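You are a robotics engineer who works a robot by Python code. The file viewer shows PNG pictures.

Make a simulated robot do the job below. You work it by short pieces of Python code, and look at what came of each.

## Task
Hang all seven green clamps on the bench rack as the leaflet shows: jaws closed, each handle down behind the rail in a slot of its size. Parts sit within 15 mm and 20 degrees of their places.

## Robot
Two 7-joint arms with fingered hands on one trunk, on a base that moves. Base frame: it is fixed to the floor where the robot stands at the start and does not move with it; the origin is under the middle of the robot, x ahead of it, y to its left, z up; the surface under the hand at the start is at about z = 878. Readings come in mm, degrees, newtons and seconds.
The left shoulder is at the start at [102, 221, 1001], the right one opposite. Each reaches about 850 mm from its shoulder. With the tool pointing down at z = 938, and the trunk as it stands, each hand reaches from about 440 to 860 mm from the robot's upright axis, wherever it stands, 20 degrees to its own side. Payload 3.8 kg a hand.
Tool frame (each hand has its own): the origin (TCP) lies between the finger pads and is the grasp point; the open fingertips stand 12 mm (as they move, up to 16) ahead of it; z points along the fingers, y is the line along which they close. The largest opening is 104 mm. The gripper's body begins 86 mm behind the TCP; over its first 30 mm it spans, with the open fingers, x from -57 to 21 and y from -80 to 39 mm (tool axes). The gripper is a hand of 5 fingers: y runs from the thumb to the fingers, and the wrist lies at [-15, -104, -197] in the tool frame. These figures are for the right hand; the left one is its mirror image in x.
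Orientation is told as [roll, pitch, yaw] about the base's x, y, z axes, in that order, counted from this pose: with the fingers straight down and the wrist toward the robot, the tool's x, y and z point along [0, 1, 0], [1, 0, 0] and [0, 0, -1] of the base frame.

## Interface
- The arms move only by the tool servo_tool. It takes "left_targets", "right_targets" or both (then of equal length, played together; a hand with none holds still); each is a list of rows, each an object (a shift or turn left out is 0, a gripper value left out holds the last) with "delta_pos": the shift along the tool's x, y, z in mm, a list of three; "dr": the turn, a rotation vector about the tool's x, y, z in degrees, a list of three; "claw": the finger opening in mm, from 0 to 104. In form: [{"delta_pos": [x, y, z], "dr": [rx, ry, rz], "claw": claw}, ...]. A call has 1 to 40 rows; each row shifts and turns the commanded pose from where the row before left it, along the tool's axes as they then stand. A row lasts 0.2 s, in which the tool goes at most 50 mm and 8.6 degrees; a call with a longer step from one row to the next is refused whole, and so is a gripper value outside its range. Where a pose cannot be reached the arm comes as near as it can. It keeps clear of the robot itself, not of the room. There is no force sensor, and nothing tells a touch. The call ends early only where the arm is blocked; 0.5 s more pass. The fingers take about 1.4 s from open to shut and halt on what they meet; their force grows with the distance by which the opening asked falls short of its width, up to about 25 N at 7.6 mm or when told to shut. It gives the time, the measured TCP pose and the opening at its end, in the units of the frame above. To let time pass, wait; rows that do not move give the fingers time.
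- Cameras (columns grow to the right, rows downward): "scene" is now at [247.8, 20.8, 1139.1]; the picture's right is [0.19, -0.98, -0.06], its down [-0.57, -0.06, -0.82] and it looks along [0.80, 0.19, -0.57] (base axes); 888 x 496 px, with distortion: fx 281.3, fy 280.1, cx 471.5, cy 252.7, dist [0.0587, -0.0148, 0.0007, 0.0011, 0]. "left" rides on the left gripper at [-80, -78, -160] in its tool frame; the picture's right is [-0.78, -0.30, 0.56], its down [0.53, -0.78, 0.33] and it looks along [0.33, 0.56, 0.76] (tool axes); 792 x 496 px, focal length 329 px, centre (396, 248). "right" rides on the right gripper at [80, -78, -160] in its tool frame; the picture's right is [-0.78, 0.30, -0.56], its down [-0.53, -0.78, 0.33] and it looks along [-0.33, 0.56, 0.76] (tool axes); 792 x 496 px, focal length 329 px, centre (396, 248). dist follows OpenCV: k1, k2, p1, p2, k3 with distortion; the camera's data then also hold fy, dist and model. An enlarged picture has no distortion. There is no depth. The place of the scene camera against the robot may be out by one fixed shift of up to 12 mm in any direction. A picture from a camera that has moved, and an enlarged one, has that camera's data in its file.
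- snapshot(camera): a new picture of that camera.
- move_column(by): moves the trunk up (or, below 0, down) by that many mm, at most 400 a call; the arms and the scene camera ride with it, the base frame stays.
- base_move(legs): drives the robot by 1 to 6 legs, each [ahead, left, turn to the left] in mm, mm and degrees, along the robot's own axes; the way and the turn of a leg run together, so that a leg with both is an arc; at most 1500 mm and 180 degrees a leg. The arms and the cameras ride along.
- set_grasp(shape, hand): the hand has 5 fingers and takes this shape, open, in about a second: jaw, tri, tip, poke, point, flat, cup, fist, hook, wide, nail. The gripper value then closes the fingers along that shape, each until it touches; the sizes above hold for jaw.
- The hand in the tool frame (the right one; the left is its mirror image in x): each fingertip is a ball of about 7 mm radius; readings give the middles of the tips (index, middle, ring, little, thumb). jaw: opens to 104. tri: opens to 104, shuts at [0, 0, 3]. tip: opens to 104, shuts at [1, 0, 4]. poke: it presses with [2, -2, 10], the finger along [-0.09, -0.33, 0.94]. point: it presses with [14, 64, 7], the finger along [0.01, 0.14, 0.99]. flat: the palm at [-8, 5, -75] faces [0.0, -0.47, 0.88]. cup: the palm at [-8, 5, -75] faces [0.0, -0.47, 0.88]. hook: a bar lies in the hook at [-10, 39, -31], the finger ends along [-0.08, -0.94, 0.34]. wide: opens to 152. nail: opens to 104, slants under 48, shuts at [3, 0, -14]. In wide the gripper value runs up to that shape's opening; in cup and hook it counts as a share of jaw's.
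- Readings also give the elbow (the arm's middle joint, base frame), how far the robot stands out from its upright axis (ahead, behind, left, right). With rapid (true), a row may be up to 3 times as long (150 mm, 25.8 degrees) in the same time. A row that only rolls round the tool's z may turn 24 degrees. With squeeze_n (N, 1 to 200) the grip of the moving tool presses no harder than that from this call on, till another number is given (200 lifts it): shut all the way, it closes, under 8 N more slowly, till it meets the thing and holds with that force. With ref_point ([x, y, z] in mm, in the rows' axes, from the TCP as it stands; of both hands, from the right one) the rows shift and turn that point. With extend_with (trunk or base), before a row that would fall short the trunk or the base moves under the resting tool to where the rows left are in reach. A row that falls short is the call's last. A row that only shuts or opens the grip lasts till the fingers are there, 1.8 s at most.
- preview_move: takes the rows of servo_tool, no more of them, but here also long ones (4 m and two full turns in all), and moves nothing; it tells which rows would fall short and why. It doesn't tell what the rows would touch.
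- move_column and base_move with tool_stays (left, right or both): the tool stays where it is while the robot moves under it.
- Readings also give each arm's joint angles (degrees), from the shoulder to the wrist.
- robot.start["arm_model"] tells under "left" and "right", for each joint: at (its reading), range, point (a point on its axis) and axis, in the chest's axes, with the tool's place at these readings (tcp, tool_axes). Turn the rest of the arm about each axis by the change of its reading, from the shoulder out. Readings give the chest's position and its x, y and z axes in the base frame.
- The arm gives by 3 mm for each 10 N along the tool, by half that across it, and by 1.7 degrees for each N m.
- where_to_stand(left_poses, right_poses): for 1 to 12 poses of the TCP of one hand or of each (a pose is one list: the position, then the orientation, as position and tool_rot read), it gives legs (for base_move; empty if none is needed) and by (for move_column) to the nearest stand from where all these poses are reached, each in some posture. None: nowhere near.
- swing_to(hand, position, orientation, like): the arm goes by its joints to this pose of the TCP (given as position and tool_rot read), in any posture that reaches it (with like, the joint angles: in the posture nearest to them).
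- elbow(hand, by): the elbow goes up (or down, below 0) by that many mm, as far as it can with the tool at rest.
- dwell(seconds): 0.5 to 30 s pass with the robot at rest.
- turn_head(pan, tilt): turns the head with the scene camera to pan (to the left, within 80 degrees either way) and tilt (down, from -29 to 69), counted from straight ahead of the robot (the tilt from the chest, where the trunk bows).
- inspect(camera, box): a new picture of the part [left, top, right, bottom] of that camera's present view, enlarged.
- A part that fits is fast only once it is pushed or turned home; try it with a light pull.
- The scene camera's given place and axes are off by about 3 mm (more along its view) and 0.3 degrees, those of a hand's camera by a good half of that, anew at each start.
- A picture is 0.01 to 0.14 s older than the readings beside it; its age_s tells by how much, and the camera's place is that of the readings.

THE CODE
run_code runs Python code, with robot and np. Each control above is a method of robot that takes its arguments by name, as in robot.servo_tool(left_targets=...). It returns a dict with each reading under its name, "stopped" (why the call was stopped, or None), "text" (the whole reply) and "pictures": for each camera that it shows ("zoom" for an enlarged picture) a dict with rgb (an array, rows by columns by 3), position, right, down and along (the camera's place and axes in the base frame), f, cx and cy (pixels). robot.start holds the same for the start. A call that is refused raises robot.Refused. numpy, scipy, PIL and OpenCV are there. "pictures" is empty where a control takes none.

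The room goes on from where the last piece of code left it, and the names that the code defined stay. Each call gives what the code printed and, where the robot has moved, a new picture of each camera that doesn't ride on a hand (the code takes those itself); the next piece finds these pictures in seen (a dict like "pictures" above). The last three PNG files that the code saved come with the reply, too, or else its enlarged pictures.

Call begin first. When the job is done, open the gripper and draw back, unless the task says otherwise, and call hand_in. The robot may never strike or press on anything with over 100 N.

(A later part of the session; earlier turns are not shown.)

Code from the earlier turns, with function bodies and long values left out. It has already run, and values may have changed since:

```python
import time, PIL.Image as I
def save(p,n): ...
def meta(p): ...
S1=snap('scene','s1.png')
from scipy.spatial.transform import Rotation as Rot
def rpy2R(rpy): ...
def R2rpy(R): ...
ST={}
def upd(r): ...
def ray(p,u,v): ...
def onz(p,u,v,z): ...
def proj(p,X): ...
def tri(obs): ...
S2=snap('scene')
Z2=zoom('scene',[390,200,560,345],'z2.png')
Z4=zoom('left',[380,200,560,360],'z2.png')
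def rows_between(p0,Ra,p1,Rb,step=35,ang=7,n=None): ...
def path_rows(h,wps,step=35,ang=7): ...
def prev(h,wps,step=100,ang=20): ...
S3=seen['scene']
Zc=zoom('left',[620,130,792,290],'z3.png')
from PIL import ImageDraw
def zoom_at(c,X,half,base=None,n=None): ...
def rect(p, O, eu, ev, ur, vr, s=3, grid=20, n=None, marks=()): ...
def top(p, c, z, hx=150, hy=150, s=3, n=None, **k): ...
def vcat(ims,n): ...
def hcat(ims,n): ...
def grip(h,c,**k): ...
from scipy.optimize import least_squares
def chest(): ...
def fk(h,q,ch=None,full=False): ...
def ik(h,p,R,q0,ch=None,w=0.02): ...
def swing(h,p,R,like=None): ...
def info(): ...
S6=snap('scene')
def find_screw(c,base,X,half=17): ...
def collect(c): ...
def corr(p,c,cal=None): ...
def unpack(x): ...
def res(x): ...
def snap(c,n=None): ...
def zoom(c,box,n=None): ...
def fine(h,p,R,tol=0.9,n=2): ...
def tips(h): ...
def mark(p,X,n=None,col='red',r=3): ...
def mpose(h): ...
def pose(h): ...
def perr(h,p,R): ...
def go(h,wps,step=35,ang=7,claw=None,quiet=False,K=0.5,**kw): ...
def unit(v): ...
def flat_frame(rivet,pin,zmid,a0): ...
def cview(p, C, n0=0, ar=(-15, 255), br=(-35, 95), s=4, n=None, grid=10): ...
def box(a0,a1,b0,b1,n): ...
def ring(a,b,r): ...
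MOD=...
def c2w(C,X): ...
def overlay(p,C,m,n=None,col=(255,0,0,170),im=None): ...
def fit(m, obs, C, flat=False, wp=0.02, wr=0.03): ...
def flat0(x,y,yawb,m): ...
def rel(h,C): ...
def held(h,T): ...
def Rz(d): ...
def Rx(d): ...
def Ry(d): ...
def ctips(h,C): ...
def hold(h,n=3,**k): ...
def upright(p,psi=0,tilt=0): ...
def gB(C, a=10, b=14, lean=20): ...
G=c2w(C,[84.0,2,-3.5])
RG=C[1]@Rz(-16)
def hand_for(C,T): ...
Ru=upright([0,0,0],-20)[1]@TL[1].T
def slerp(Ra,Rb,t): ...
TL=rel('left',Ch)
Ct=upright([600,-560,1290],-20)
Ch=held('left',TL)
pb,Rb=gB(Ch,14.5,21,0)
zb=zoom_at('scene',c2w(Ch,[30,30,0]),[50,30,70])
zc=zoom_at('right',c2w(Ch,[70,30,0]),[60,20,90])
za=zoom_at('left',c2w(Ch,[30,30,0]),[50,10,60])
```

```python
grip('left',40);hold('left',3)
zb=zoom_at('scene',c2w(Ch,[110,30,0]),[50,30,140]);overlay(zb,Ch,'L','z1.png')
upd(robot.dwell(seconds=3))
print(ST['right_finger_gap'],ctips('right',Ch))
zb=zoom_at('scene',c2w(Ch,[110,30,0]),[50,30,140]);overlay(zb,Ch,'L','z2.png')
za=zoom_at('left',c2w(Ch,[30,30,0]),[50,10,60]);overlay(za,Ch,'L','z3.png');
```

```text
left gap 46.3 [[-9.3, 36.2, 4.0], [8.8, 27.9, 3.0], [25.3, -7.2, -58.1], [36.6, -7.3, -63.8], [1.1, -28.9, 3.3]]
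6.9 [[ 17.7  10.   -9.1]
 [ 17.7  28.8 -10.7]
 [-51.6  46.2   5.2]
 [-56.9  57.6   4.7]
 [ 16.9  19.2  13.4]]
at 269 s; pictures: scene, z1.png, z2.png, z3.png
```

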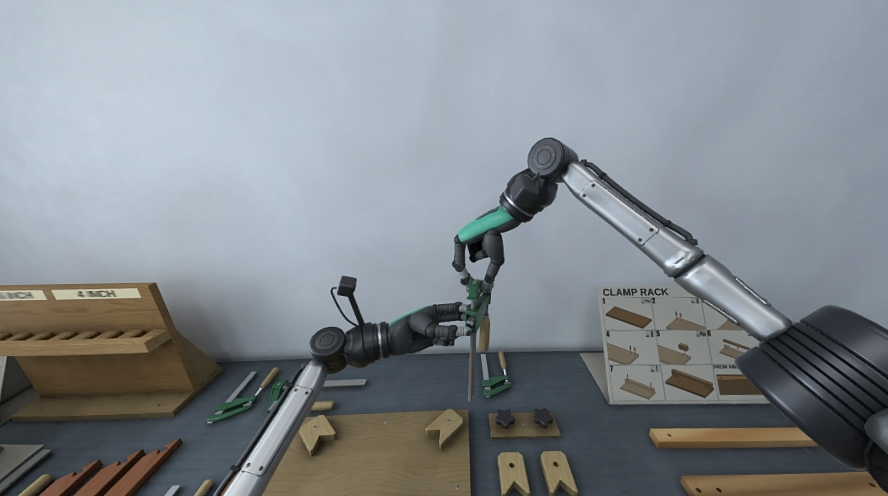

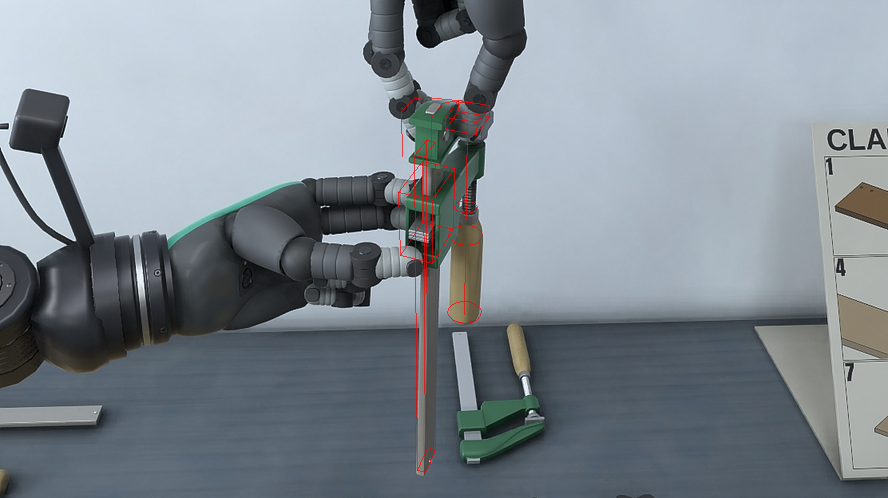

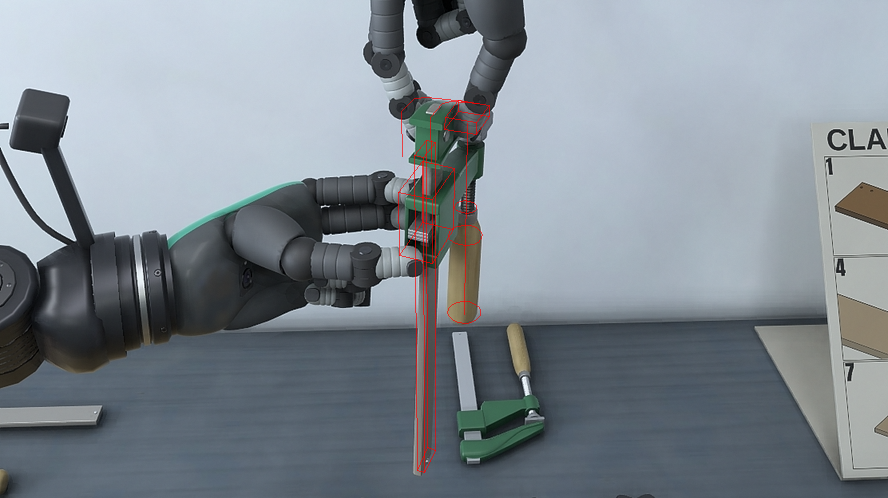

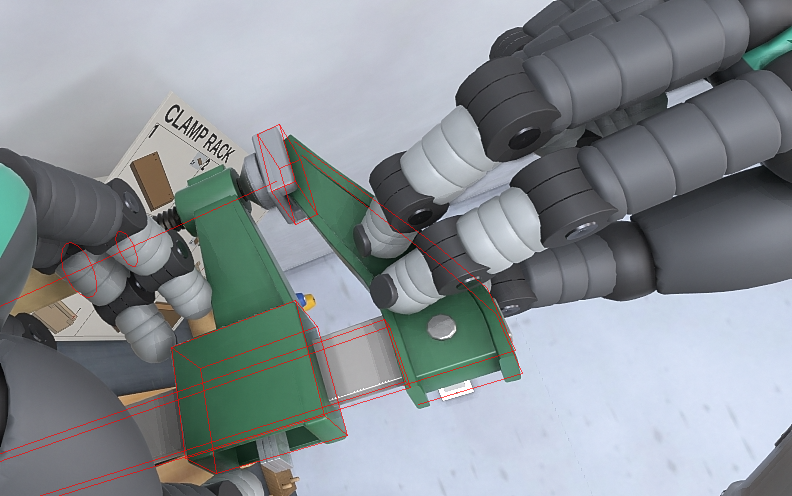

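```python
p,R=pose('left')
go('left',[(p-R[:,2]*25,R)],step=8,claw=48)
go('left',[(p-R[:,2]*110,R)],step=30)
zb=zoom_at('scene',c2w(Ch,[120,30,0]),[50,30,135],n='z1.png')
zc=zoom_at('right',c2w(Ch,[90,30,0]),[50,15,100],n='z2.png')
za=zoom_at('left',c2w(Ch,[60,30,0]),[60,10,90],n='z3.png')
print('left wall?',[onz(S3,u,v,860) for u,v in[(385,305),(290,402)]],onz(S2,400,440,0))
s=S6;print(onz(s,75,400,0),onz(s,10,495,0))
def chest_at(x,y,hd,down):
    d=[-440,-401,-221,-100];cx=np.interp(down,d,[-29.2,-27.8,15.8,64.6]);cz=np.interp(down,d,[1369.6,1329.6,1148.3,1012.7]);t=np.interp(down,d,[0.1,0.6,8.3,18.9])
    return np.array([x,y,0])+Rz(hd)@[cx,0,cz],Rz(hd)@Ry(t)
for bx,by,hd,dn in [(40,450,20,-400),(60,500,20,-400),(60,450,25,-350),(80,550,10,-350),(100,600,0,-350)]:
    ch=chest_at(bx,by,hd,dn);out=[]
    for z in (1290,1135):
        q,e=ik('right',np.array([680,512,z]),rpy2R([0,0,93]),ST['right_joint angles'],ch);out+=[q,round(e,1)]
    print(bx,by,hd,dn,*out)
```

```text
left at [ 608.8 -531.4 1204.7] [-95.9   9.8 -16.1] err [ 0.8 -0.9  0.1] [-0.1 -0.   0.1] gap 48.7 q [ 28.4  14.6  -9.9  86.9  95.7 -63.3  36.7]
left at [ 632.  -447.  1196.3] [-95.9   9.8 -16.1] err [1.9 1.9 0.1] [-0.1 -0.   0.1] gap 48.8 q [ 33.1  19.   -4.   74.8 102.2 -72.4  29.3]
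left wall? [array([641.3, 992.6, 860. ]), array([273., 962., 860.])] [633.4 691.9   0. ]
[ 610.9 1057.4    0. ] [296.  993.1   0. ]
40 450 20 -400 [ 96.3  15.1 -49.2  27.1  86.8 -95.2 -58.2] 0.1 [ 75.9  22.9 -49.7  44.8  86.9 -83.3 -58.3] 0.0
60 500 20 -400 [ 88.2  28.5 -46.1  50.3  89.9 -98.3 -50. ] 0.0 [ 69.5  34.1 -47.2  60.9  89.4 -84.9 -54.3] 0.0
60 450 25 -350 [  95.2   29.   -45.3   51.1   89.  -100.7  -42.8] 0.0 [ 74.1  37.3 -45.4  67.5  89.  -87.2 -44.5] 0.0
80 550 10 -350 [  98.3   18.7  -46.2   41.4   91.1 -104.2  -53.9] 0.0 [ 77.3  27.6 -47.3  60.5  90.6 -91.8 -54.7] 0.0
100 600 0 -350 [ 102.1    8.9  -46.9   30.    91.3 -106.1  -63. ] 0.1 [ 80.   19.2 -49.   53.9  91.1 -94.4 -61.3] 0.0
at 272 s; pictures: scene, z1.png, z2.png, z3.png
```

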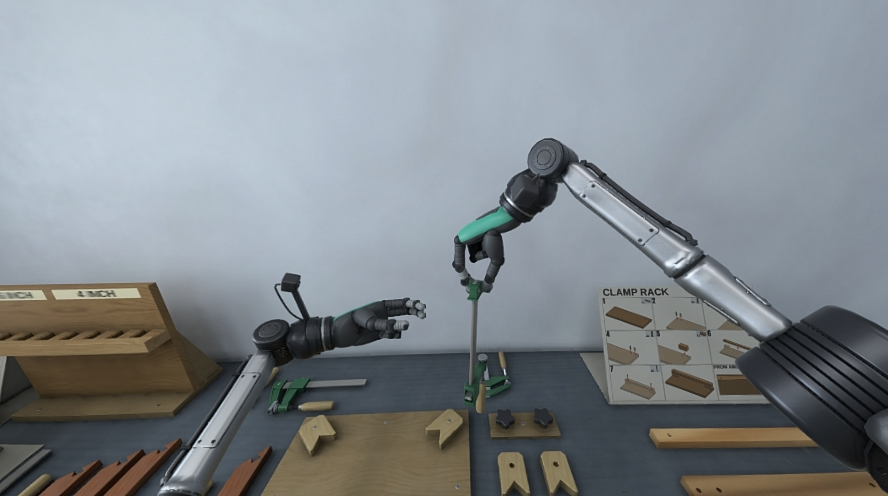

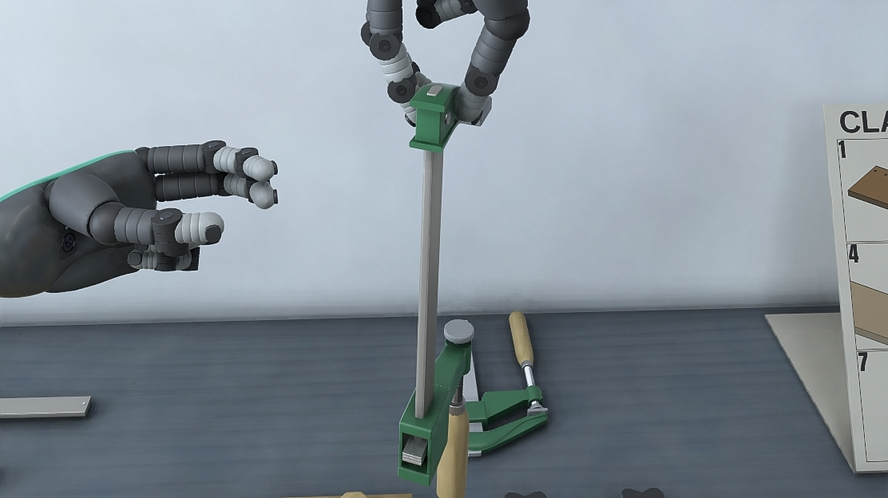

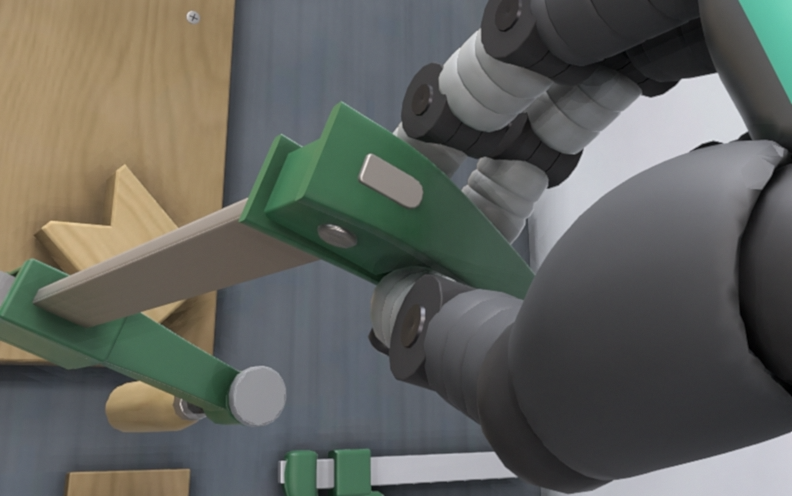

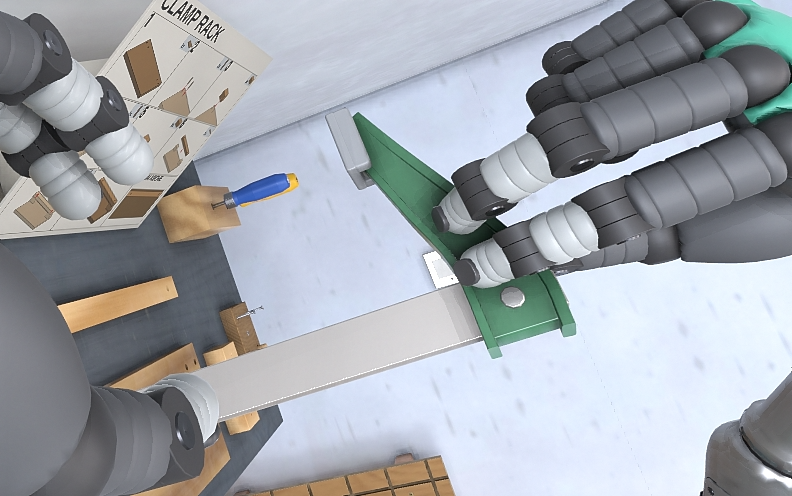

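```python
TR=rel('right',Ch)
upd(robot.move_column(by=50))
go('left',[([520,-330,1340],rpy2R([-45,0,-10])),([470,-330,1420],rpy2R([-20,0,0]))],step=35,ang=6)
p,R=pose('right')
go('right',[(p+[0,0,60],R),([520,-640,1470],rpy2R([0,0,72]))],step=20,ang=4)
info()
upd(robot.turn_head(pan=35,tilt=65))
Sd=snap('scene')
top(Sd,[350,-100],0,450,900,s=0.7,n='z1.png',grid=100)
```

```text
left at [ 469.9 -329.2 1422.4] [-19.5  -0.1   0.1] err [-0.1  0.8  2.4] [ 0.5 -0.1  0.1] gap 48.8 q [  65.3   59.1  -15.7  118.1   84.4 -104.7   51.1]
right at [ 519.8 -637.5 1469.6] [ 0.2 -0.1 71.8] err [-0.2  2.5 -0.4] [ 0.2  0.2 -0.2] gap 6.5 q [  92.8   28.3  -41.6   85.    96.5 -103.4   -8.9]
robot x, y, heading [81.7, -570.3, 1.4]
trunk travel left (down, up) [-451.0, 6.0]
chest position [49.8, -571.0, 1381.6]
chest axes [[0.9998, 0.021, -0.0011], [-0.021, 0.9998, -0.0002], [0.0011, 0.0003, 1.0]]
stands out [504.0, 374.0, 548.0, 421.0]
left_position [469.8, -329.4, 1422.5]
left_tool_rot [-19.5, -0.1, 0.1]
left_joint angles [64.8, 59.3, -15.6, 118.4, 84.5, -104.3, 51.1]
left_elbow [233.7, -100.6, 1343.5]
right_position [519.8, -637.5, 1469.6]
right_tool_rot [0.2, -0.1, 71.8]
right_joint angles [92.8, 28.3, -41.6, 85.0, 96.5, -103.4, -8.9]
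right_elbow [359.8, -908.2, 1416.3]
at 281 s; pictures: scene, z1.png
```

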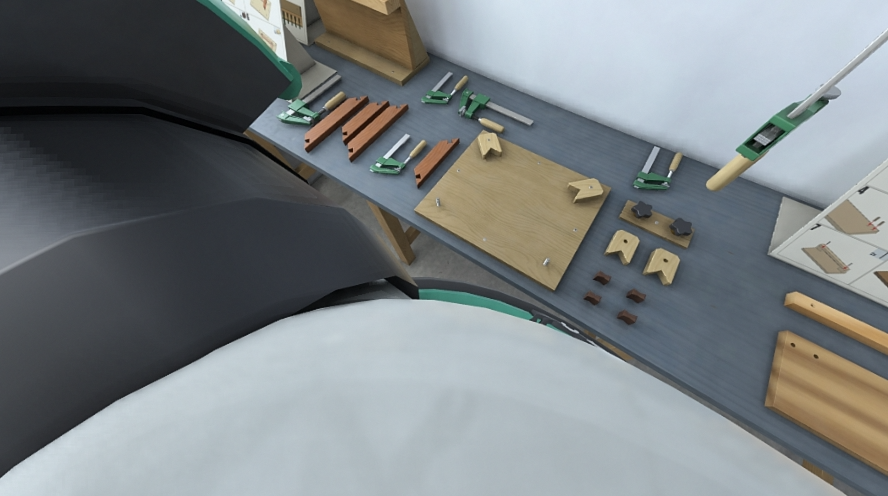

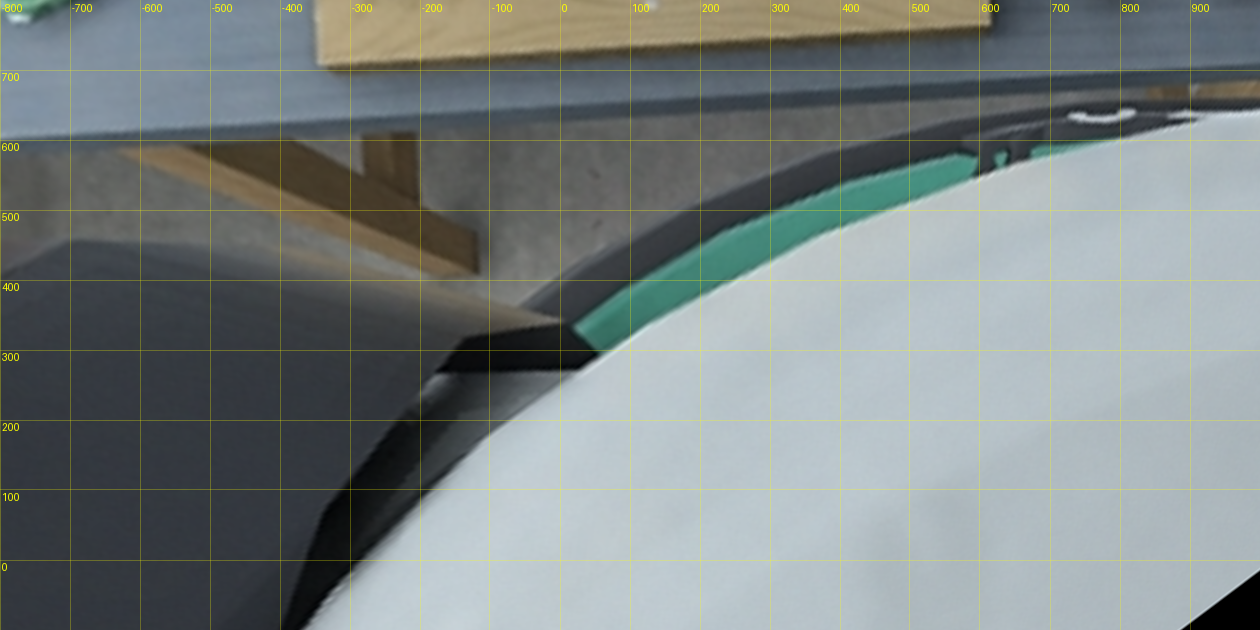

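```python
def base(): x,y,h=ST['robot x, y, heading']; return np.array([x,y,0.]),Rz(h)
def loc(p,rpy=None):
    o,R=base(); return (o+R@np.array(p,float), None if rpy is None else R@rpy2R(rpy))
def drive(x,y,hd=None,**kw):
    o,R=base();d=R.T@(np.array([x,y,0])-o);legs=[]
    if np.linalg.norm(d)>4: 
        n=int(np.ceil(np.linalg.norm(d)/1400)); legs+=[[float(d[0]/n),float(d[1]/n),0]]*n
    if hd is not None and abs(hd-ST['robot x, y, heading'][2])>0.7: legs.append([0,0,float(hd-ST['robot x, y, heading'][2])])
    if legs: upd(robot.base_move(legs=legs,**kw))
    print('base',ST['robot x, y, heading'],ST['stands out'])
go('left',[loc([400,130,1230],[-85,10,-25])],step=35,ang=6)
print(ST['left_elbow'],ST['stands out'])
upd(robot.turn_head(pan=20,tilt=25))
drive(20,100)
zc=zoom('right',[250,200,520,420],'z1.png')
```

```text
left at [ 478.5 -432.6 1229.3] [-85.    9.7 -23.5] err [ 0.1 -2.  -0.7] [-0.1 -0.3  0.1] gap 48.8 q [  9.6  36.7  -1.4 105.5 111.5 -73.1  30.3]
[148.8, -172.2, 1155.0] [504.0, 374.0, 466.0, 421.0]
base [31.9, 99.5, -0.2] [504.0, 374.0, 466.0, 422.0]
at 290 s; pictures: scene, z1.png
```

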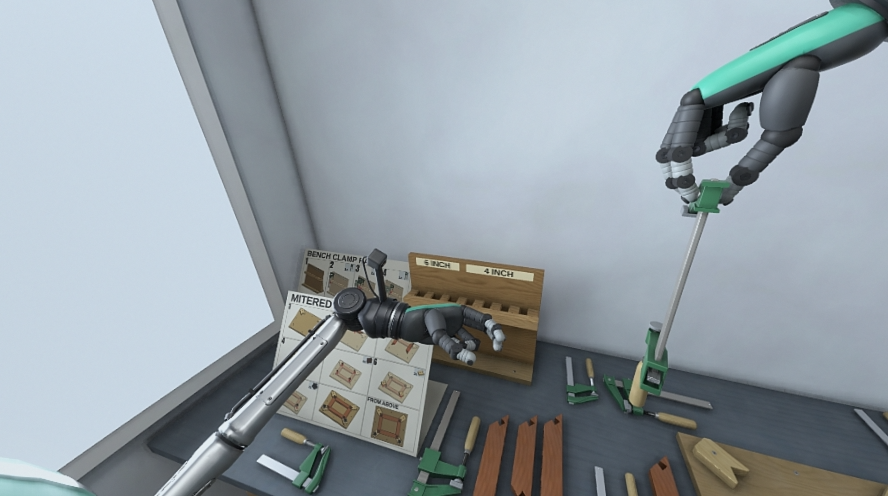

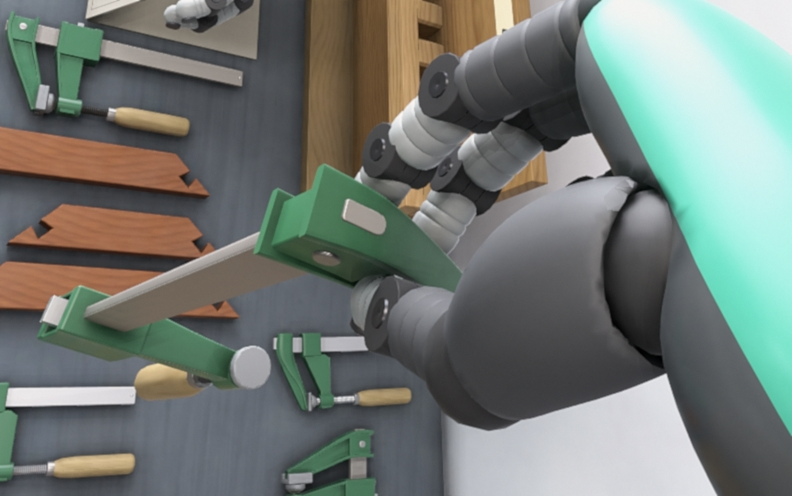

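```python
S7=snap('scene')
print('window corner',tri([(S3,377,293),(S7,272,322),(S2,297,270)]))
print('table corner',tri([(S3,288,400),(S7,147,441),(S2,196,358)]))
zr1=zoom('scene',[400,270,550,345],'z1.png')
zc=zoom('right',[330,120,480,260],'z2.png')
```

```text
window corner (array([591.3, 964. , 958.1]), [0.7, 3.3, 2.7])
table corner (array([271.3, 969. , 863.2]), [2.3, 4.3, 5.3])
at 290 s; pictures: z1.png, z2.png
```

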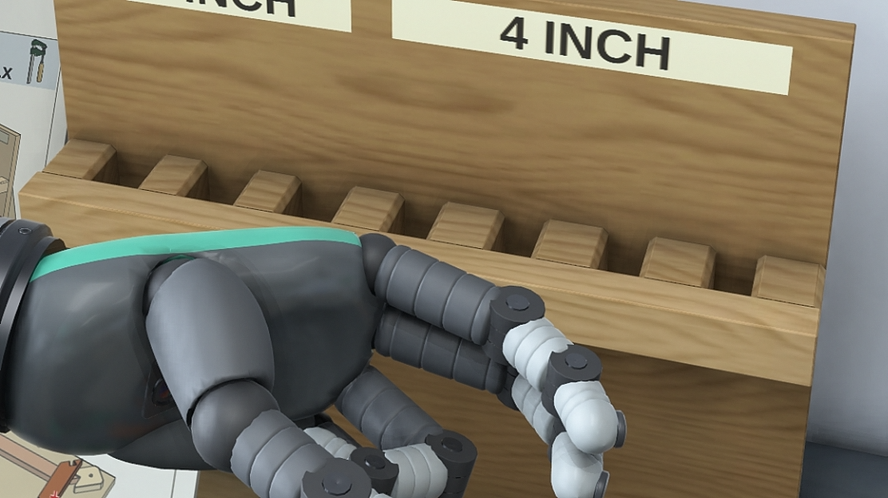

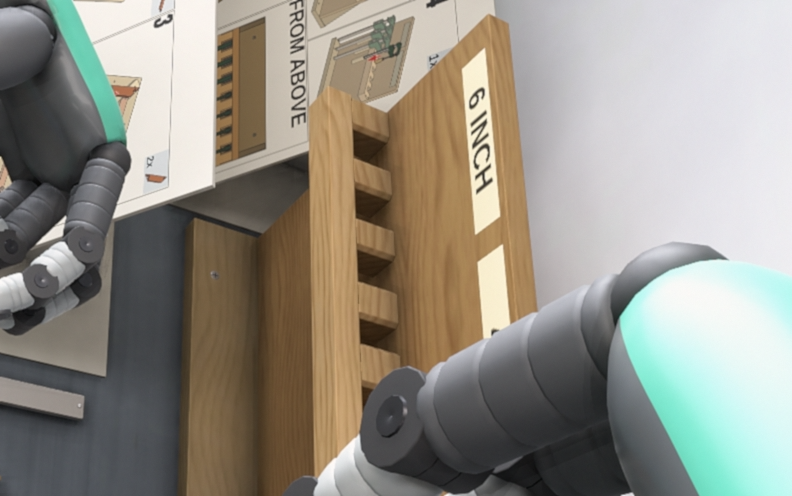

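```python
go('left',[loc([360,110,1210],[-85,10,-10])],step=35,ang=6)
upd(robot.elbow(hand='left',by=-60));print(ST['left_elbow'],ST['stands out'],ST['left_joint angles'])
drive(40,400,None)
drive(52,440,27)
upd(robot.turn_head(pan=-20,tilt=28))
info()
```

```text
left at [ 393.2  209.8 1209.8] [-85.3  10.  -10.3] err [ 0.9  1.6 -0.2] [-0.3  0.1 -0. ] gap 48.8 q [-12.5  35.1   6.4 124.9 101.1 -55.7  36.8]
[40.7, 339.0, 1090.4] [504.0, 374.0, 380.0, 421.0] [-5.1, 2.1, 18.2, 125.2, 80.2, -86.4, 37.1]
base [35.1, 392.1, 0.2] [504.0, 374.0, 380.0, 421.0]
base [53.3, 443.6, 27.1] [503.0, 366.0, 379.0, 422.0]
robot x, y, heading [53.4, 443.8, 27.0]
trunk travel left (down, up) [-452.0, 5.0]
chest position [27.2, 425.9, 1380.0]
chest axes [[0.8916, 0.4528, -0.0007], [-0.4528, 0.8916, 0.0], [0.0006, 0.0003, 1.0]]
stands out [504.0, 366.0, 380.0, 421.0]
left_position [326.7, 703.1, 1210.3]
left_tool_rot [-85.1, 9.9, 16.8]
left_joint angles [-5.2, 2.1, 18.1, 125.1, 80.3, -86.3, 37.1]
left_elbow [-45.9, 658.2, 1089.5]
right_position [475.8, 570.3, 1470.9]
right_tool_rot [0.2, -0.1, 97.6]
right_joint angles [93.0, 28.1, -41.6, 84.7, 96.5, -103.5, -9.0]
right_elbow [451.9, 258.9, 1416.7]
at 300 s; pictures: scene
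```

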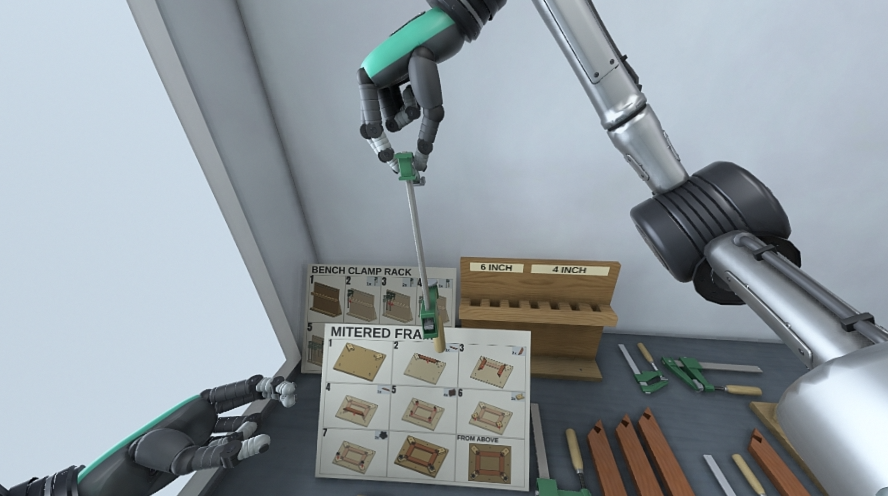

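```python
zr2=zoom('scene',[455,270,625,345],'z1.png')
Ch=held('right',TR)
zb=zoom_at('scene',c2w(Ch,[170,30,0]),[50,20,180],n='z2.png')
zc=zoom('right',[255,230,420,400],'z3.png')
```

```text
at 300 s; pictures: z1.png, z2.png, z3.png
```

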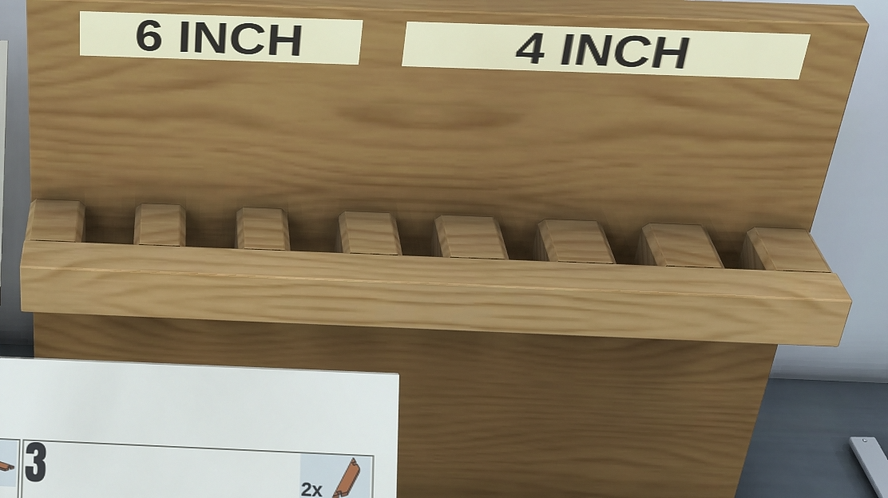

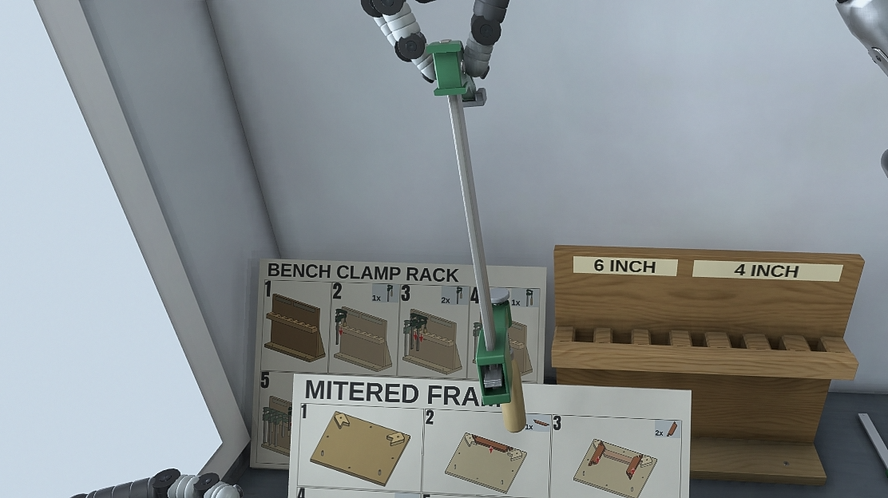

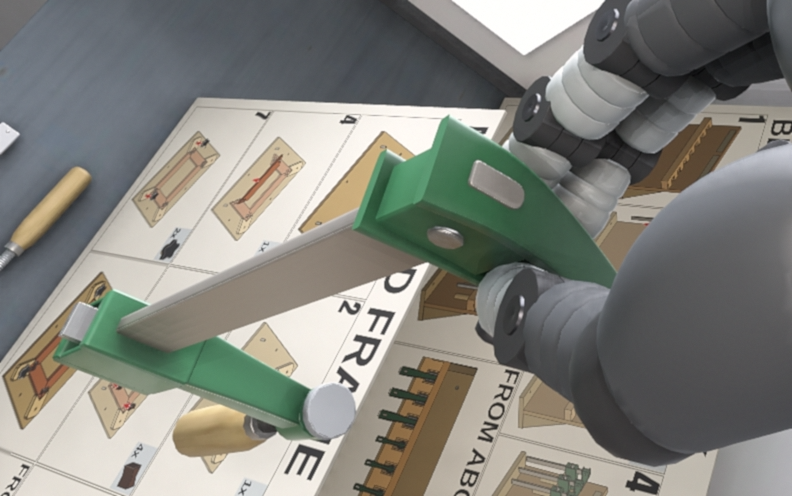

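```python
print('lab4 BR',tri([(zr1,788,95),(zr2,799,79),(Z2,617,139)]))
print('lab4 BL',tri([(zr1,392,38),(zr2,402,65),(Z2,407,104)]))
print('rail FR bot',tri([(zr1,810,386),(zr2,839,346),(Z2,620,297)]))
print('rail FL top',tri([(zr1,18,193),(zr2,21,266),(Z2,211,180)]))
print('seamR',tri([(zr1,821,307),(zr2,832,272)]))
print('seam d1 L',tri([(zr1,41,171),(zr2,25,239),(Zc,404,292)]))
print('leaflet TR',tri([(zr2,399,374),(Z2,298,233),(S1,70,55)]))
RY=3.4
RK=(np.array([715.0,552.0,1076.0]),np.stack([Rz(RY)@[1,0,0],Rz(RY)@[0,1,0],[0,0,1]],1))
def rview(p,z=0,s=3.4,vr=(-30,50),ur=(-10,390),**k): return rect(p,RK[0]+[0,0,z],-RK[1][:,1],RK[1][:,0],ur,vr,s,grid=10,**k)
vcat([rview(p) for p in (zr2,zr1,Z4)],'z1.png')
SL=dict(L=['bil','biu','bol','bou','bil2','biu2','bol2','bou2','tip','fer','clutch','swivel'])
MOD['L']['kp'].update(swivel=(45,70.7,0),top=(-0.5,0,0),hto=(0,-12,-8),hto2=(0,-12,8),hlo=(26,-12,-8),hlo2=(26,-12,8))
MOD['L']['wire']=box(26,243,-9,9,2.5)+box(37,41.3,59,84,10)+[[(26,-12,s),(0,-12,s),(0,5,s),(7,22,s*.9),(35,80,s*.5)] for s in(8,-8)]
MOD['L']['swire']=box(46.5,86.5,-14,20,9.5)+ring(45.5,70.7,10)+ring(185,70.7,11)+ring(125,70.7,11)+ring(104,70.7,7)+[[(45,70.7,0),(187,70.7,0)]]
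def overlay(p,C,m,n=None,col=(255,0,0,170),im=None,s=0):
    im=im or I.fromarray(p['rgb']);d=ImageDraw.Draw(im,'RGBA')
    for l in MOD[m]['wire']: d.line([tuple(x) for x in proj(p,c2w(C,l))],fill=col,width=1)
    for l in MOD[m]['swire']: d.line([tuple(x) for x in proj(p,c2w(C,np.array(l)+[s,0,0]))],fill=col,width=1)
    if n: im.save(n)
    return im
def fit(m,obs,C,flat=False,wp=0.02,wr=0.03,s=0,fits=False):
    def mk(x):
        if flat: return C[0]+[x[0],x[1],0],Rot.from_euler('z',x[2],degrees=True).as_matrix()@C[1]
        return C[0]+x[:3],Rot.from_rotvec(np.radians(x[3:6])).as_matrix()@C[1]
    def f(x):
        Cn=mk(x);r=[]
        for p,k,u,v in obs:
            X=np.array(MOD[m]['kp'][k],float)+([s+(x[6] if fits else 0),0,0] if k in SL[m] else 0)
            o,d=ray(p,u,v);w=c2w(Cn,X)-o;r+=list(w-d*(w@d))
        return np.r_[r,wp*x[:3],wr*x[3:6],0.01*x[6]]
    so=least_squares(f,np.zeros(7));Cn=mk(so.x)
    print('fit resid',np.linalg.norm(so.fun[:3*len(obs)].reshape(-1,3),axis=1),'change',so.x)
    return (Cn,s+so.x[6]) if fits else Cn
Ch,sl=fit('L',[(zc,'rivet2',445,237),(zc,'top',496,183),(zc,'hto',446,116),(zc,'hto2',403,204),(zc,'hlo2',353,228),(zc,'swivel',329,410),(zc,'biu2',188,385),(zc,'bou2',80,343),(zc,'bou',115,291),(zb,'hlo',433,94),(zb,'hlo2',466,94),(zb,'bol',484,406),(zb,'bol2',510,403),(zb,'tip',514,424)],Ch,s=150,fits=True)
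print(sl,Ch)
overlay(zb,Ch,'L','z2.png',s=sl);overlay(zc,Ch,'L','z3.png',s=sl);
```

```text
lab4 BR (array([ 766.2,  200.8, 1160.7]), [0.4, 0.2, 0.6])
lab4 BL (array([ 755.2,  380.6, 1160.6]), [0.3, 0.4, 0.2])
rail FR bot (array([ 715.9,  173.4, 1048.9]), [0.4, 0.1, 0.5])
rail FL top (array([ 694.2,  551.5, 1075.2]), [0.8, 0.1, 0.9])
seamR (array([ 739.7,  174.7, 1072.7]), [0.2, 0.2])
seam d1 L (array([ 714.2,  552.3, 1074.7]), [0.5, 0.6, 0.3])
leaflet TR (array([ 590.1,  388.1, 1125.4]), [0.1, 0.6, 0.7])
fit resid [1.7 1.7 0.4 3.  0.9 0.2 0.7 2.6 0.6 1.  1.3 1.4 1.  2.2] change [ 3.5 -4.8 -3.6 -4.2  3.5  4.1  3.8]
153.80873242670287 (array([ 458.7,  563. , 1483.3]), array([[-0.1,  1. ,  0.2],
       [-0.1,  0.2, -1. ],
       [-1. , -0.1,  0.1]]))
at 300 s; pictures: z1.png, z2.png, z3.png
```

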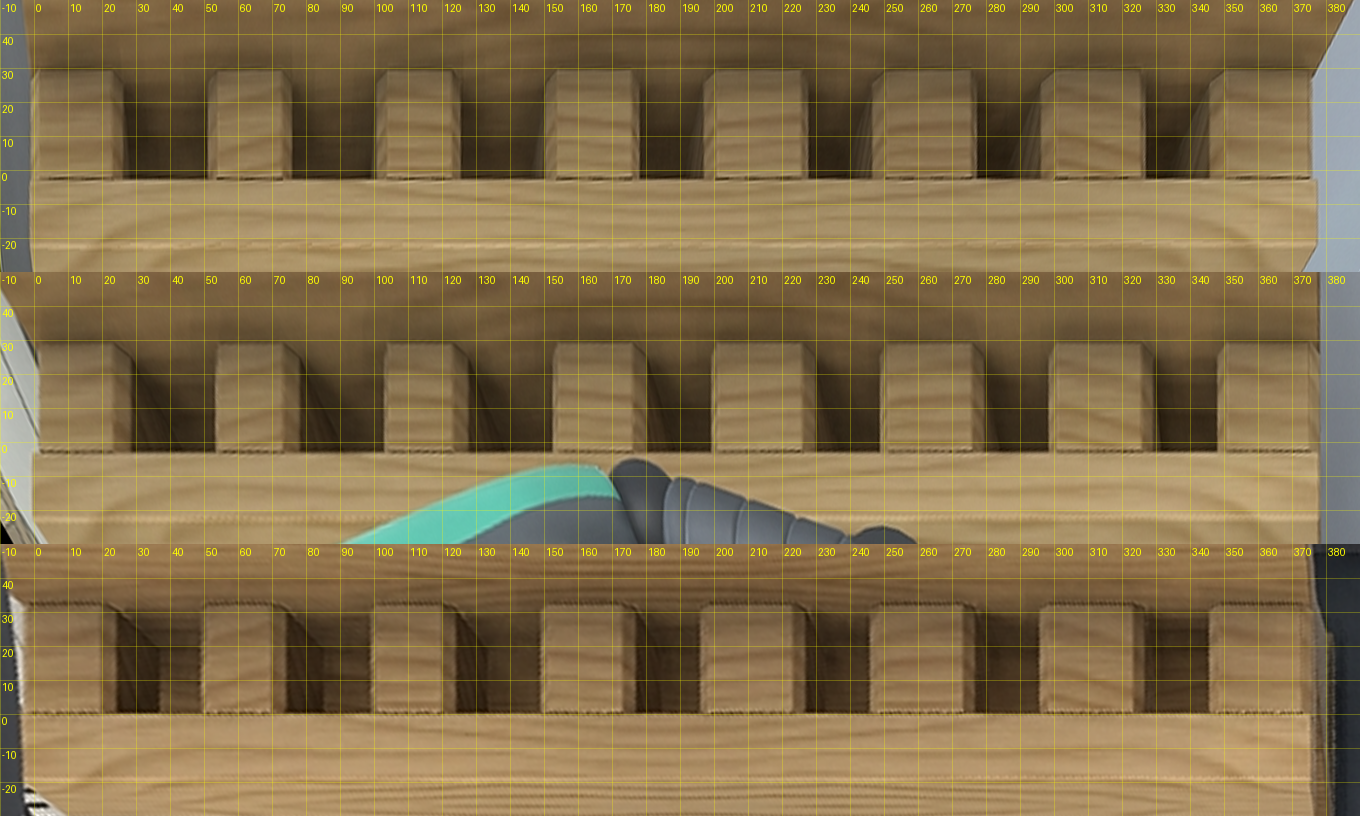

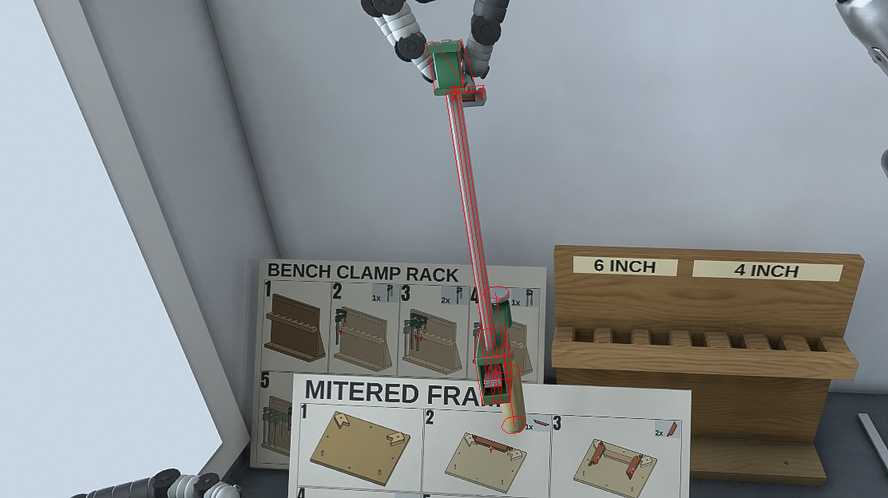

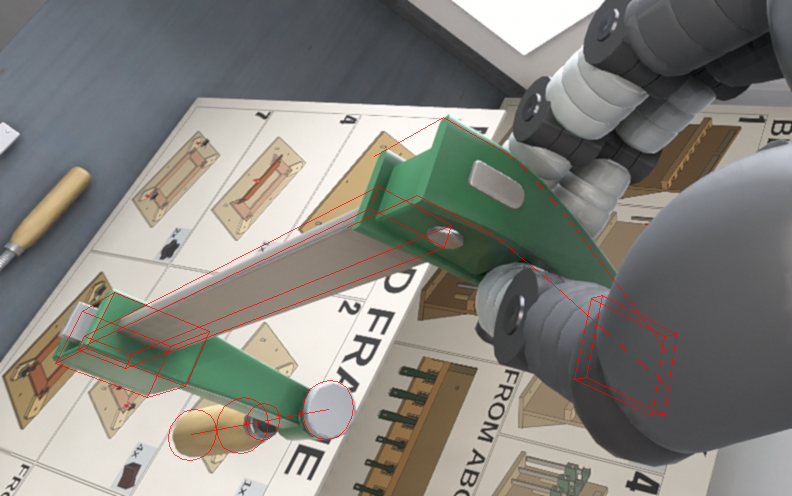

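```python
RK=(np.array([714.6,552.0,1074.5]),RK[1])
MOD['L']['kp'].update(hto=(0,-12,-9.6),hto2=(0,-12,9.6),hlo=(26,-12,-9.6),hlo2=(26,-12,9.6))
MOD['L']['wire']=box(26,243,-9,9,2.5)+box(37,41.3,59,84,10)+[[(26,-12,s),(0,-12,s),(0,5,s),(7,22,s*.85),(35,80,s*.4)] for s in(9.6,-9.6)]
Ch,sl=fit('L',[(zc,'rivet2',445,237),(zc,'top',496,183),(zc,'hto',446,116),(zc,'hto2',403,204),(zc,'hlo2',353,228),(zc,'swivel',329,410),(zc,'biu2',188,385),(zc,'bou2',80,343),(zc,'bou',115,291),(zb,'hlo',433,94),(zb,'hlo2',466,94),(zb,'bol',484,406),(zb,'bol2',510,403),(zb,'tip',514,424)],Ch,s=150,fits=True)
TR=rel('right',Ch);print(sl)
def slotw(i,v=16,z=0,du=0): return RK[0]+RK[1]@np.array([v,-(38.4+49.65*i)-du,z])
def w2r(X): r=RK[1].T@(np.array(X)-RK[0]); return np.array([-r[1],r[0],r[2]])
def by_tip(X,m,s,tilt=0):
    Ru=upright([0,0,0],RY,tilt)[1];return np.array(X,float)-Ru@(np.array(MOD[m]['kp']['tip'])+[s,0,0]),Ru
def tilts(C): return np.degrees(Rot.from_matrix(upright([0,0,0],RY)[1].T@C[1]).as_rotvec())
print('tilts about a,b,n',tilts(Ch),'tip',c2w(Ch,[187+sl,70.7,0]))
wps=[hand_for(by_tip(X,'L',sl),TR) for X in [(545,540,1148),(635,520,1145),slotw(0,-10,35),slotw(0,14,18)]]
for w in wps: print(w[0],R2rpy(w[1]),ik('right',*w,ST['right_joint angles']))
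prev('right',wps)
```

```text
fit resid [1.6 1.6 1.3 2.2 1.7 0.2 0.7 2.6 0.5 0.8 1.3 1.5 1.  2.3] change [ 0.   0.3 -0.1 -0.1 -0.  -0.1  3.8]
153.80026352032368
tilts about a,b,n [-8.1 -3.4 -3.8] tip [ 508.3  554.3 1138.9]
[ 493.1  541.1 1477.9] [-3.6 -3.5 89.6] (array([  91.7,   34.7,  -39.2,   91.7,   93.4, -101. ,   -4.6]), np.float64(0.002669246525333206))
[ 583.1  521.1 1474.9] [-3.6 -3.5 89.6] (array([  94.3,   34.1,  -41.2,   73. ,   91.1, -101.2,  -21.5]), np.float64(0.0034636058844291387))
[ 655.   514.1 1439.4] [-3.6 -3.5 89.6] (array([ 95. ,  31.5, -44.4,  56.6,  88.5, -98. , -36. ]), np.float64(0.012040825044681801))
[ 678.9  515.5 1422.4] [-3.6 -3.5 89.6] (array([ 95.6,  29.5, -45.8,  49.3,  87.6, -96.3, -41.5]), np.float64(0.01819350063053553))
every row is in reach
right fingertips at the last pose, as now bent (base frame): [[674.0, 524.0, 1417.0], [688.0, 525.0, 1418.0], [701.0, 506.0, 1488.0], [713.0, 505.0, 1494.0], [681.0, 501.0, 1417.0]]
at 300 s; pictures: scene
```

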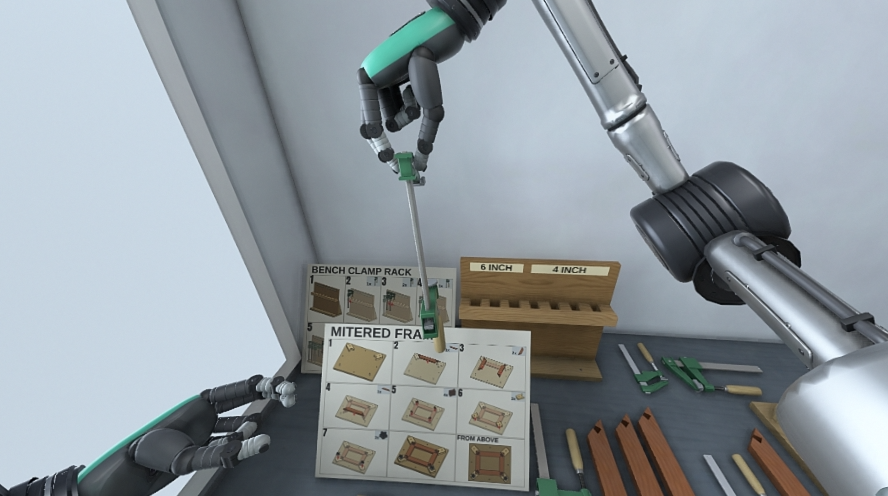

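```python
go('right',wps[:3],step=15,ang=2)
upd(robot.dwell(seconds=1))
def rackwire(p,im,i=None):
    d=ImageDraw.Draw(im,'RGBA')
    for k in (range(7) if i is None else [i]):
        w=12.3 if k<3 else 9.8
        d.line([tuple(x) for x in proj(p,[slotw(k,v,0,du) for v,du in[(0,-w),(0,w),(32.3,w),(32.3,-w),(0,-w)]])],fill=(0,255,255,200))
    return im
def look_tip(m,s,i,half=(45,35,60)):
    global zb,zc,Ch
    Ch=held('right',TR);X=c2w(Ch,np.array(MOD[m]['kp']['tip'])+[s-30,-15,0])
    zb=zoom_at('scene',X,list(half));rackwire(zb,overlay(zb,Ch,m,s=s),i).save('z1.png')
    zc=zoom_at('right',X,list(half));rackwire(zc,overlay(zc,Ch,m,s=s),i).save('z2.png')
    print('model tip',w2r(c2w(Ch,np.array(MOD[m]['kp']['tip'])+[s,0,0])))
look_tip('L',sl,0,(55,35,90))
```

```text
right at [ 657.3  511.3 1437.1] [-3.8 -3.5 89.6] err [ 2.3 -2.8 -2.3] [ 0.  -0.2 -0. ] gap 8.5 q [ 93.7  31.1 -41.6  56.8  86.2 -99.1 -36.4]
model tip [41.1 -6.5 32.8]
at 305 s; pictures: scene, z1.png, z2.png
```

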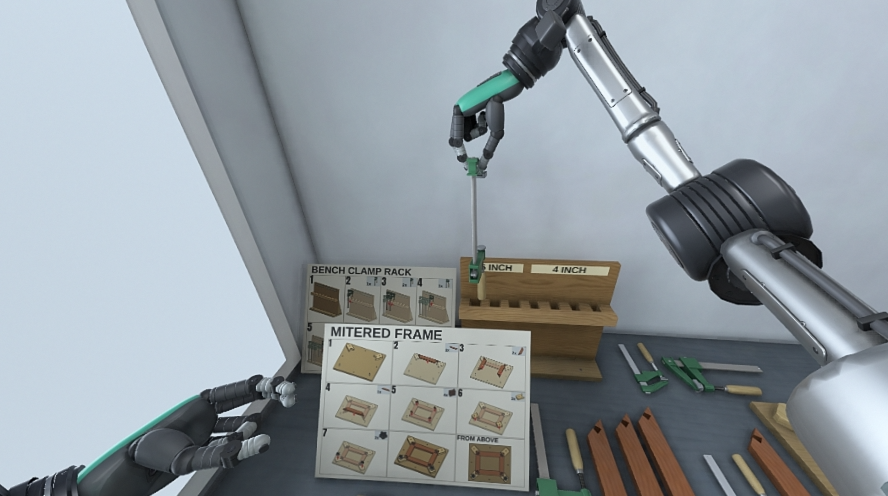

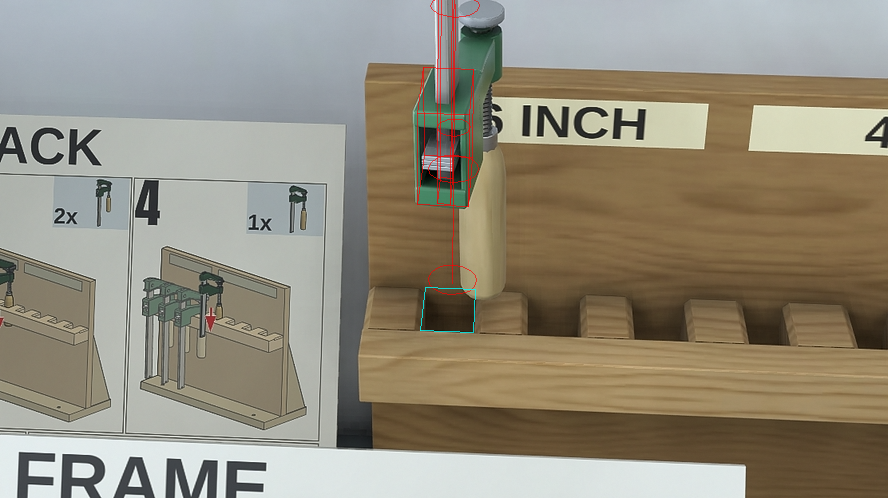

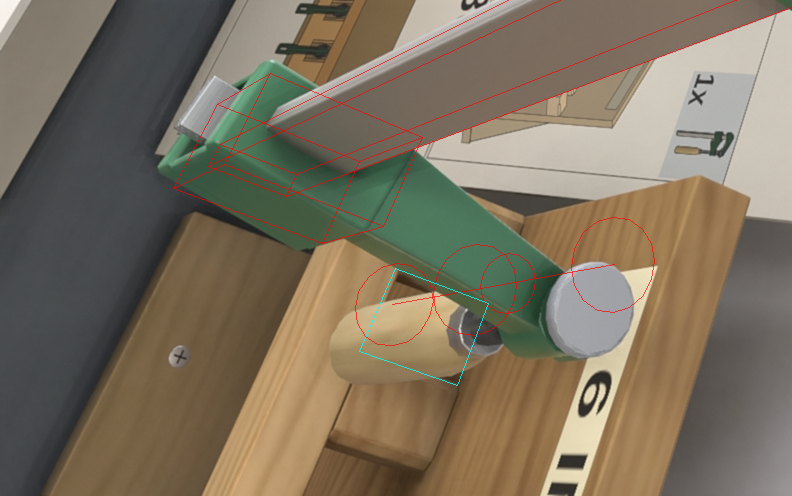

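```python
ims=[]
for i in range(4):
    z=zoom('right',[255,230,420,400]);ims.append(overlay(z,held('right',TR),'L',s=sl).crop((0,60,700,496)))
    print(ST['right_fingertips'])
    upd(robot.dwell(seconds=0.5+0.2*i))
hcat(ims[:2],'z1.png');hcat(ims[2:],'z2.png');zc=z
```

```text
[[6.9, 10.6, 4.2], [-11.5, 9.6, 2.9], [-25.5, -4.9, -65.8], [-36.8, -4.5, -71.1], [-0.8, -13.1, 2.4]]
[[5.9, 10.6, 3.5], [-11.5, 9.6, 2.9], [-25.5, -4.9, -65.8], [-36.8, -4.5, -71.1], [-1.2, -14.5, 2.5]]
[[5.9, 10.6, 3.5], [-11.5, 9.6, 2.9], [-25.5, -4.9, -65.8], [-36.8, -4.5, -71.1], [-1.2, -14.5, 2.5]]
[[5.9, 10.6, 3.5], [-11.5, 9.6, 2.9], [-25.5, -4.9, -65.8], [-36.8, -4.5, -71.1], [-1.2, -14.5, 2.5]]
at 309 s; pictures: scene, z1.png, z2.png
```

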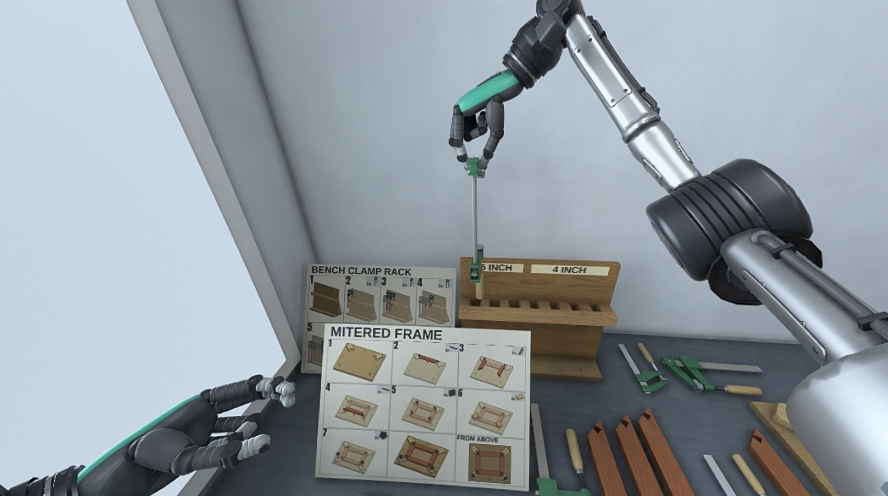

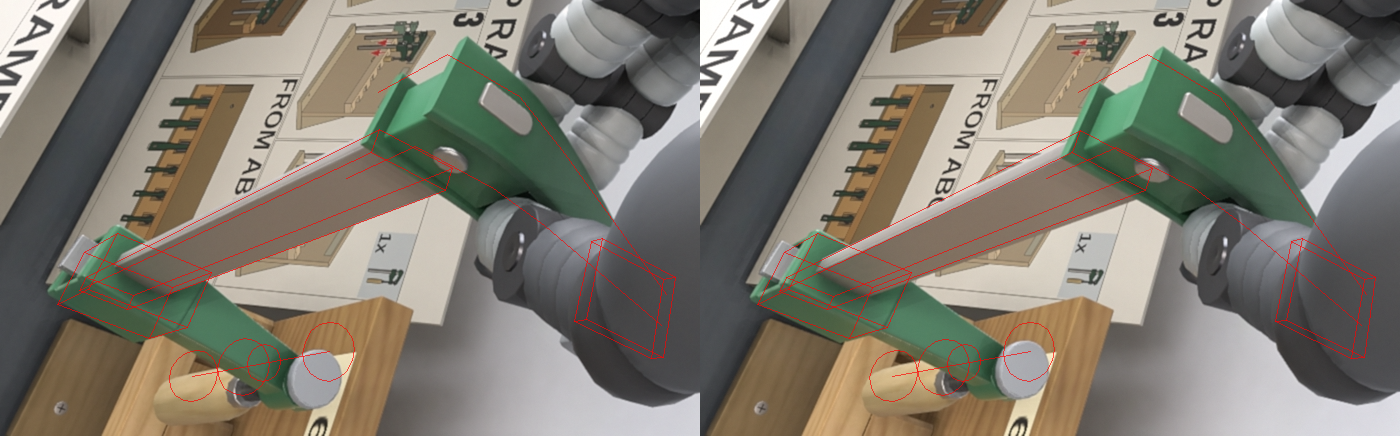

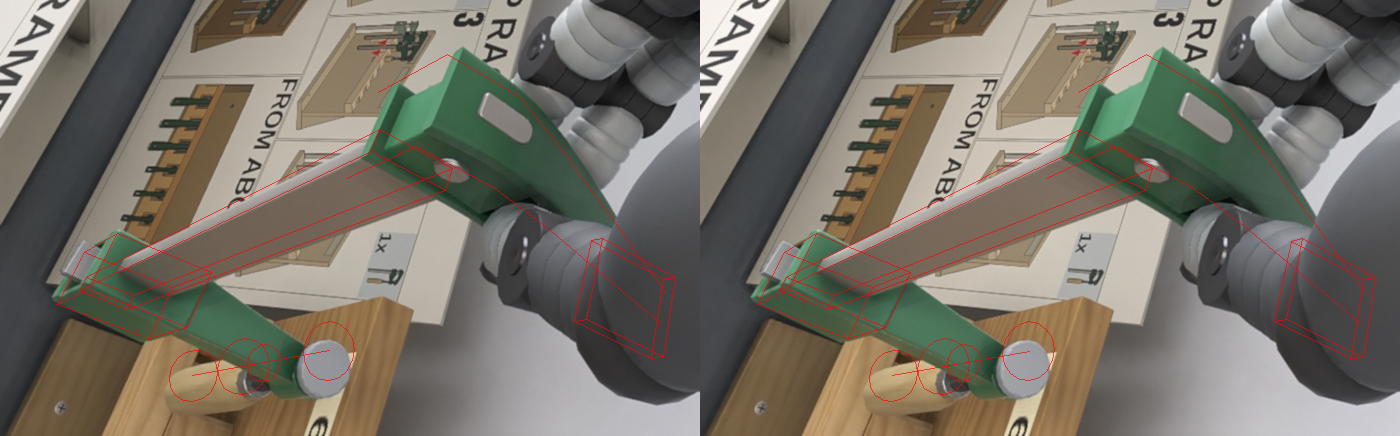

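```python
zh=zoom('right',[255,230,420,400])
look_tip('L',sl,0,(55,35,100))
```

```text
model tip [41.1 -6.5 32.9]
at 309 s; pictures: z1.png, z2.png
```

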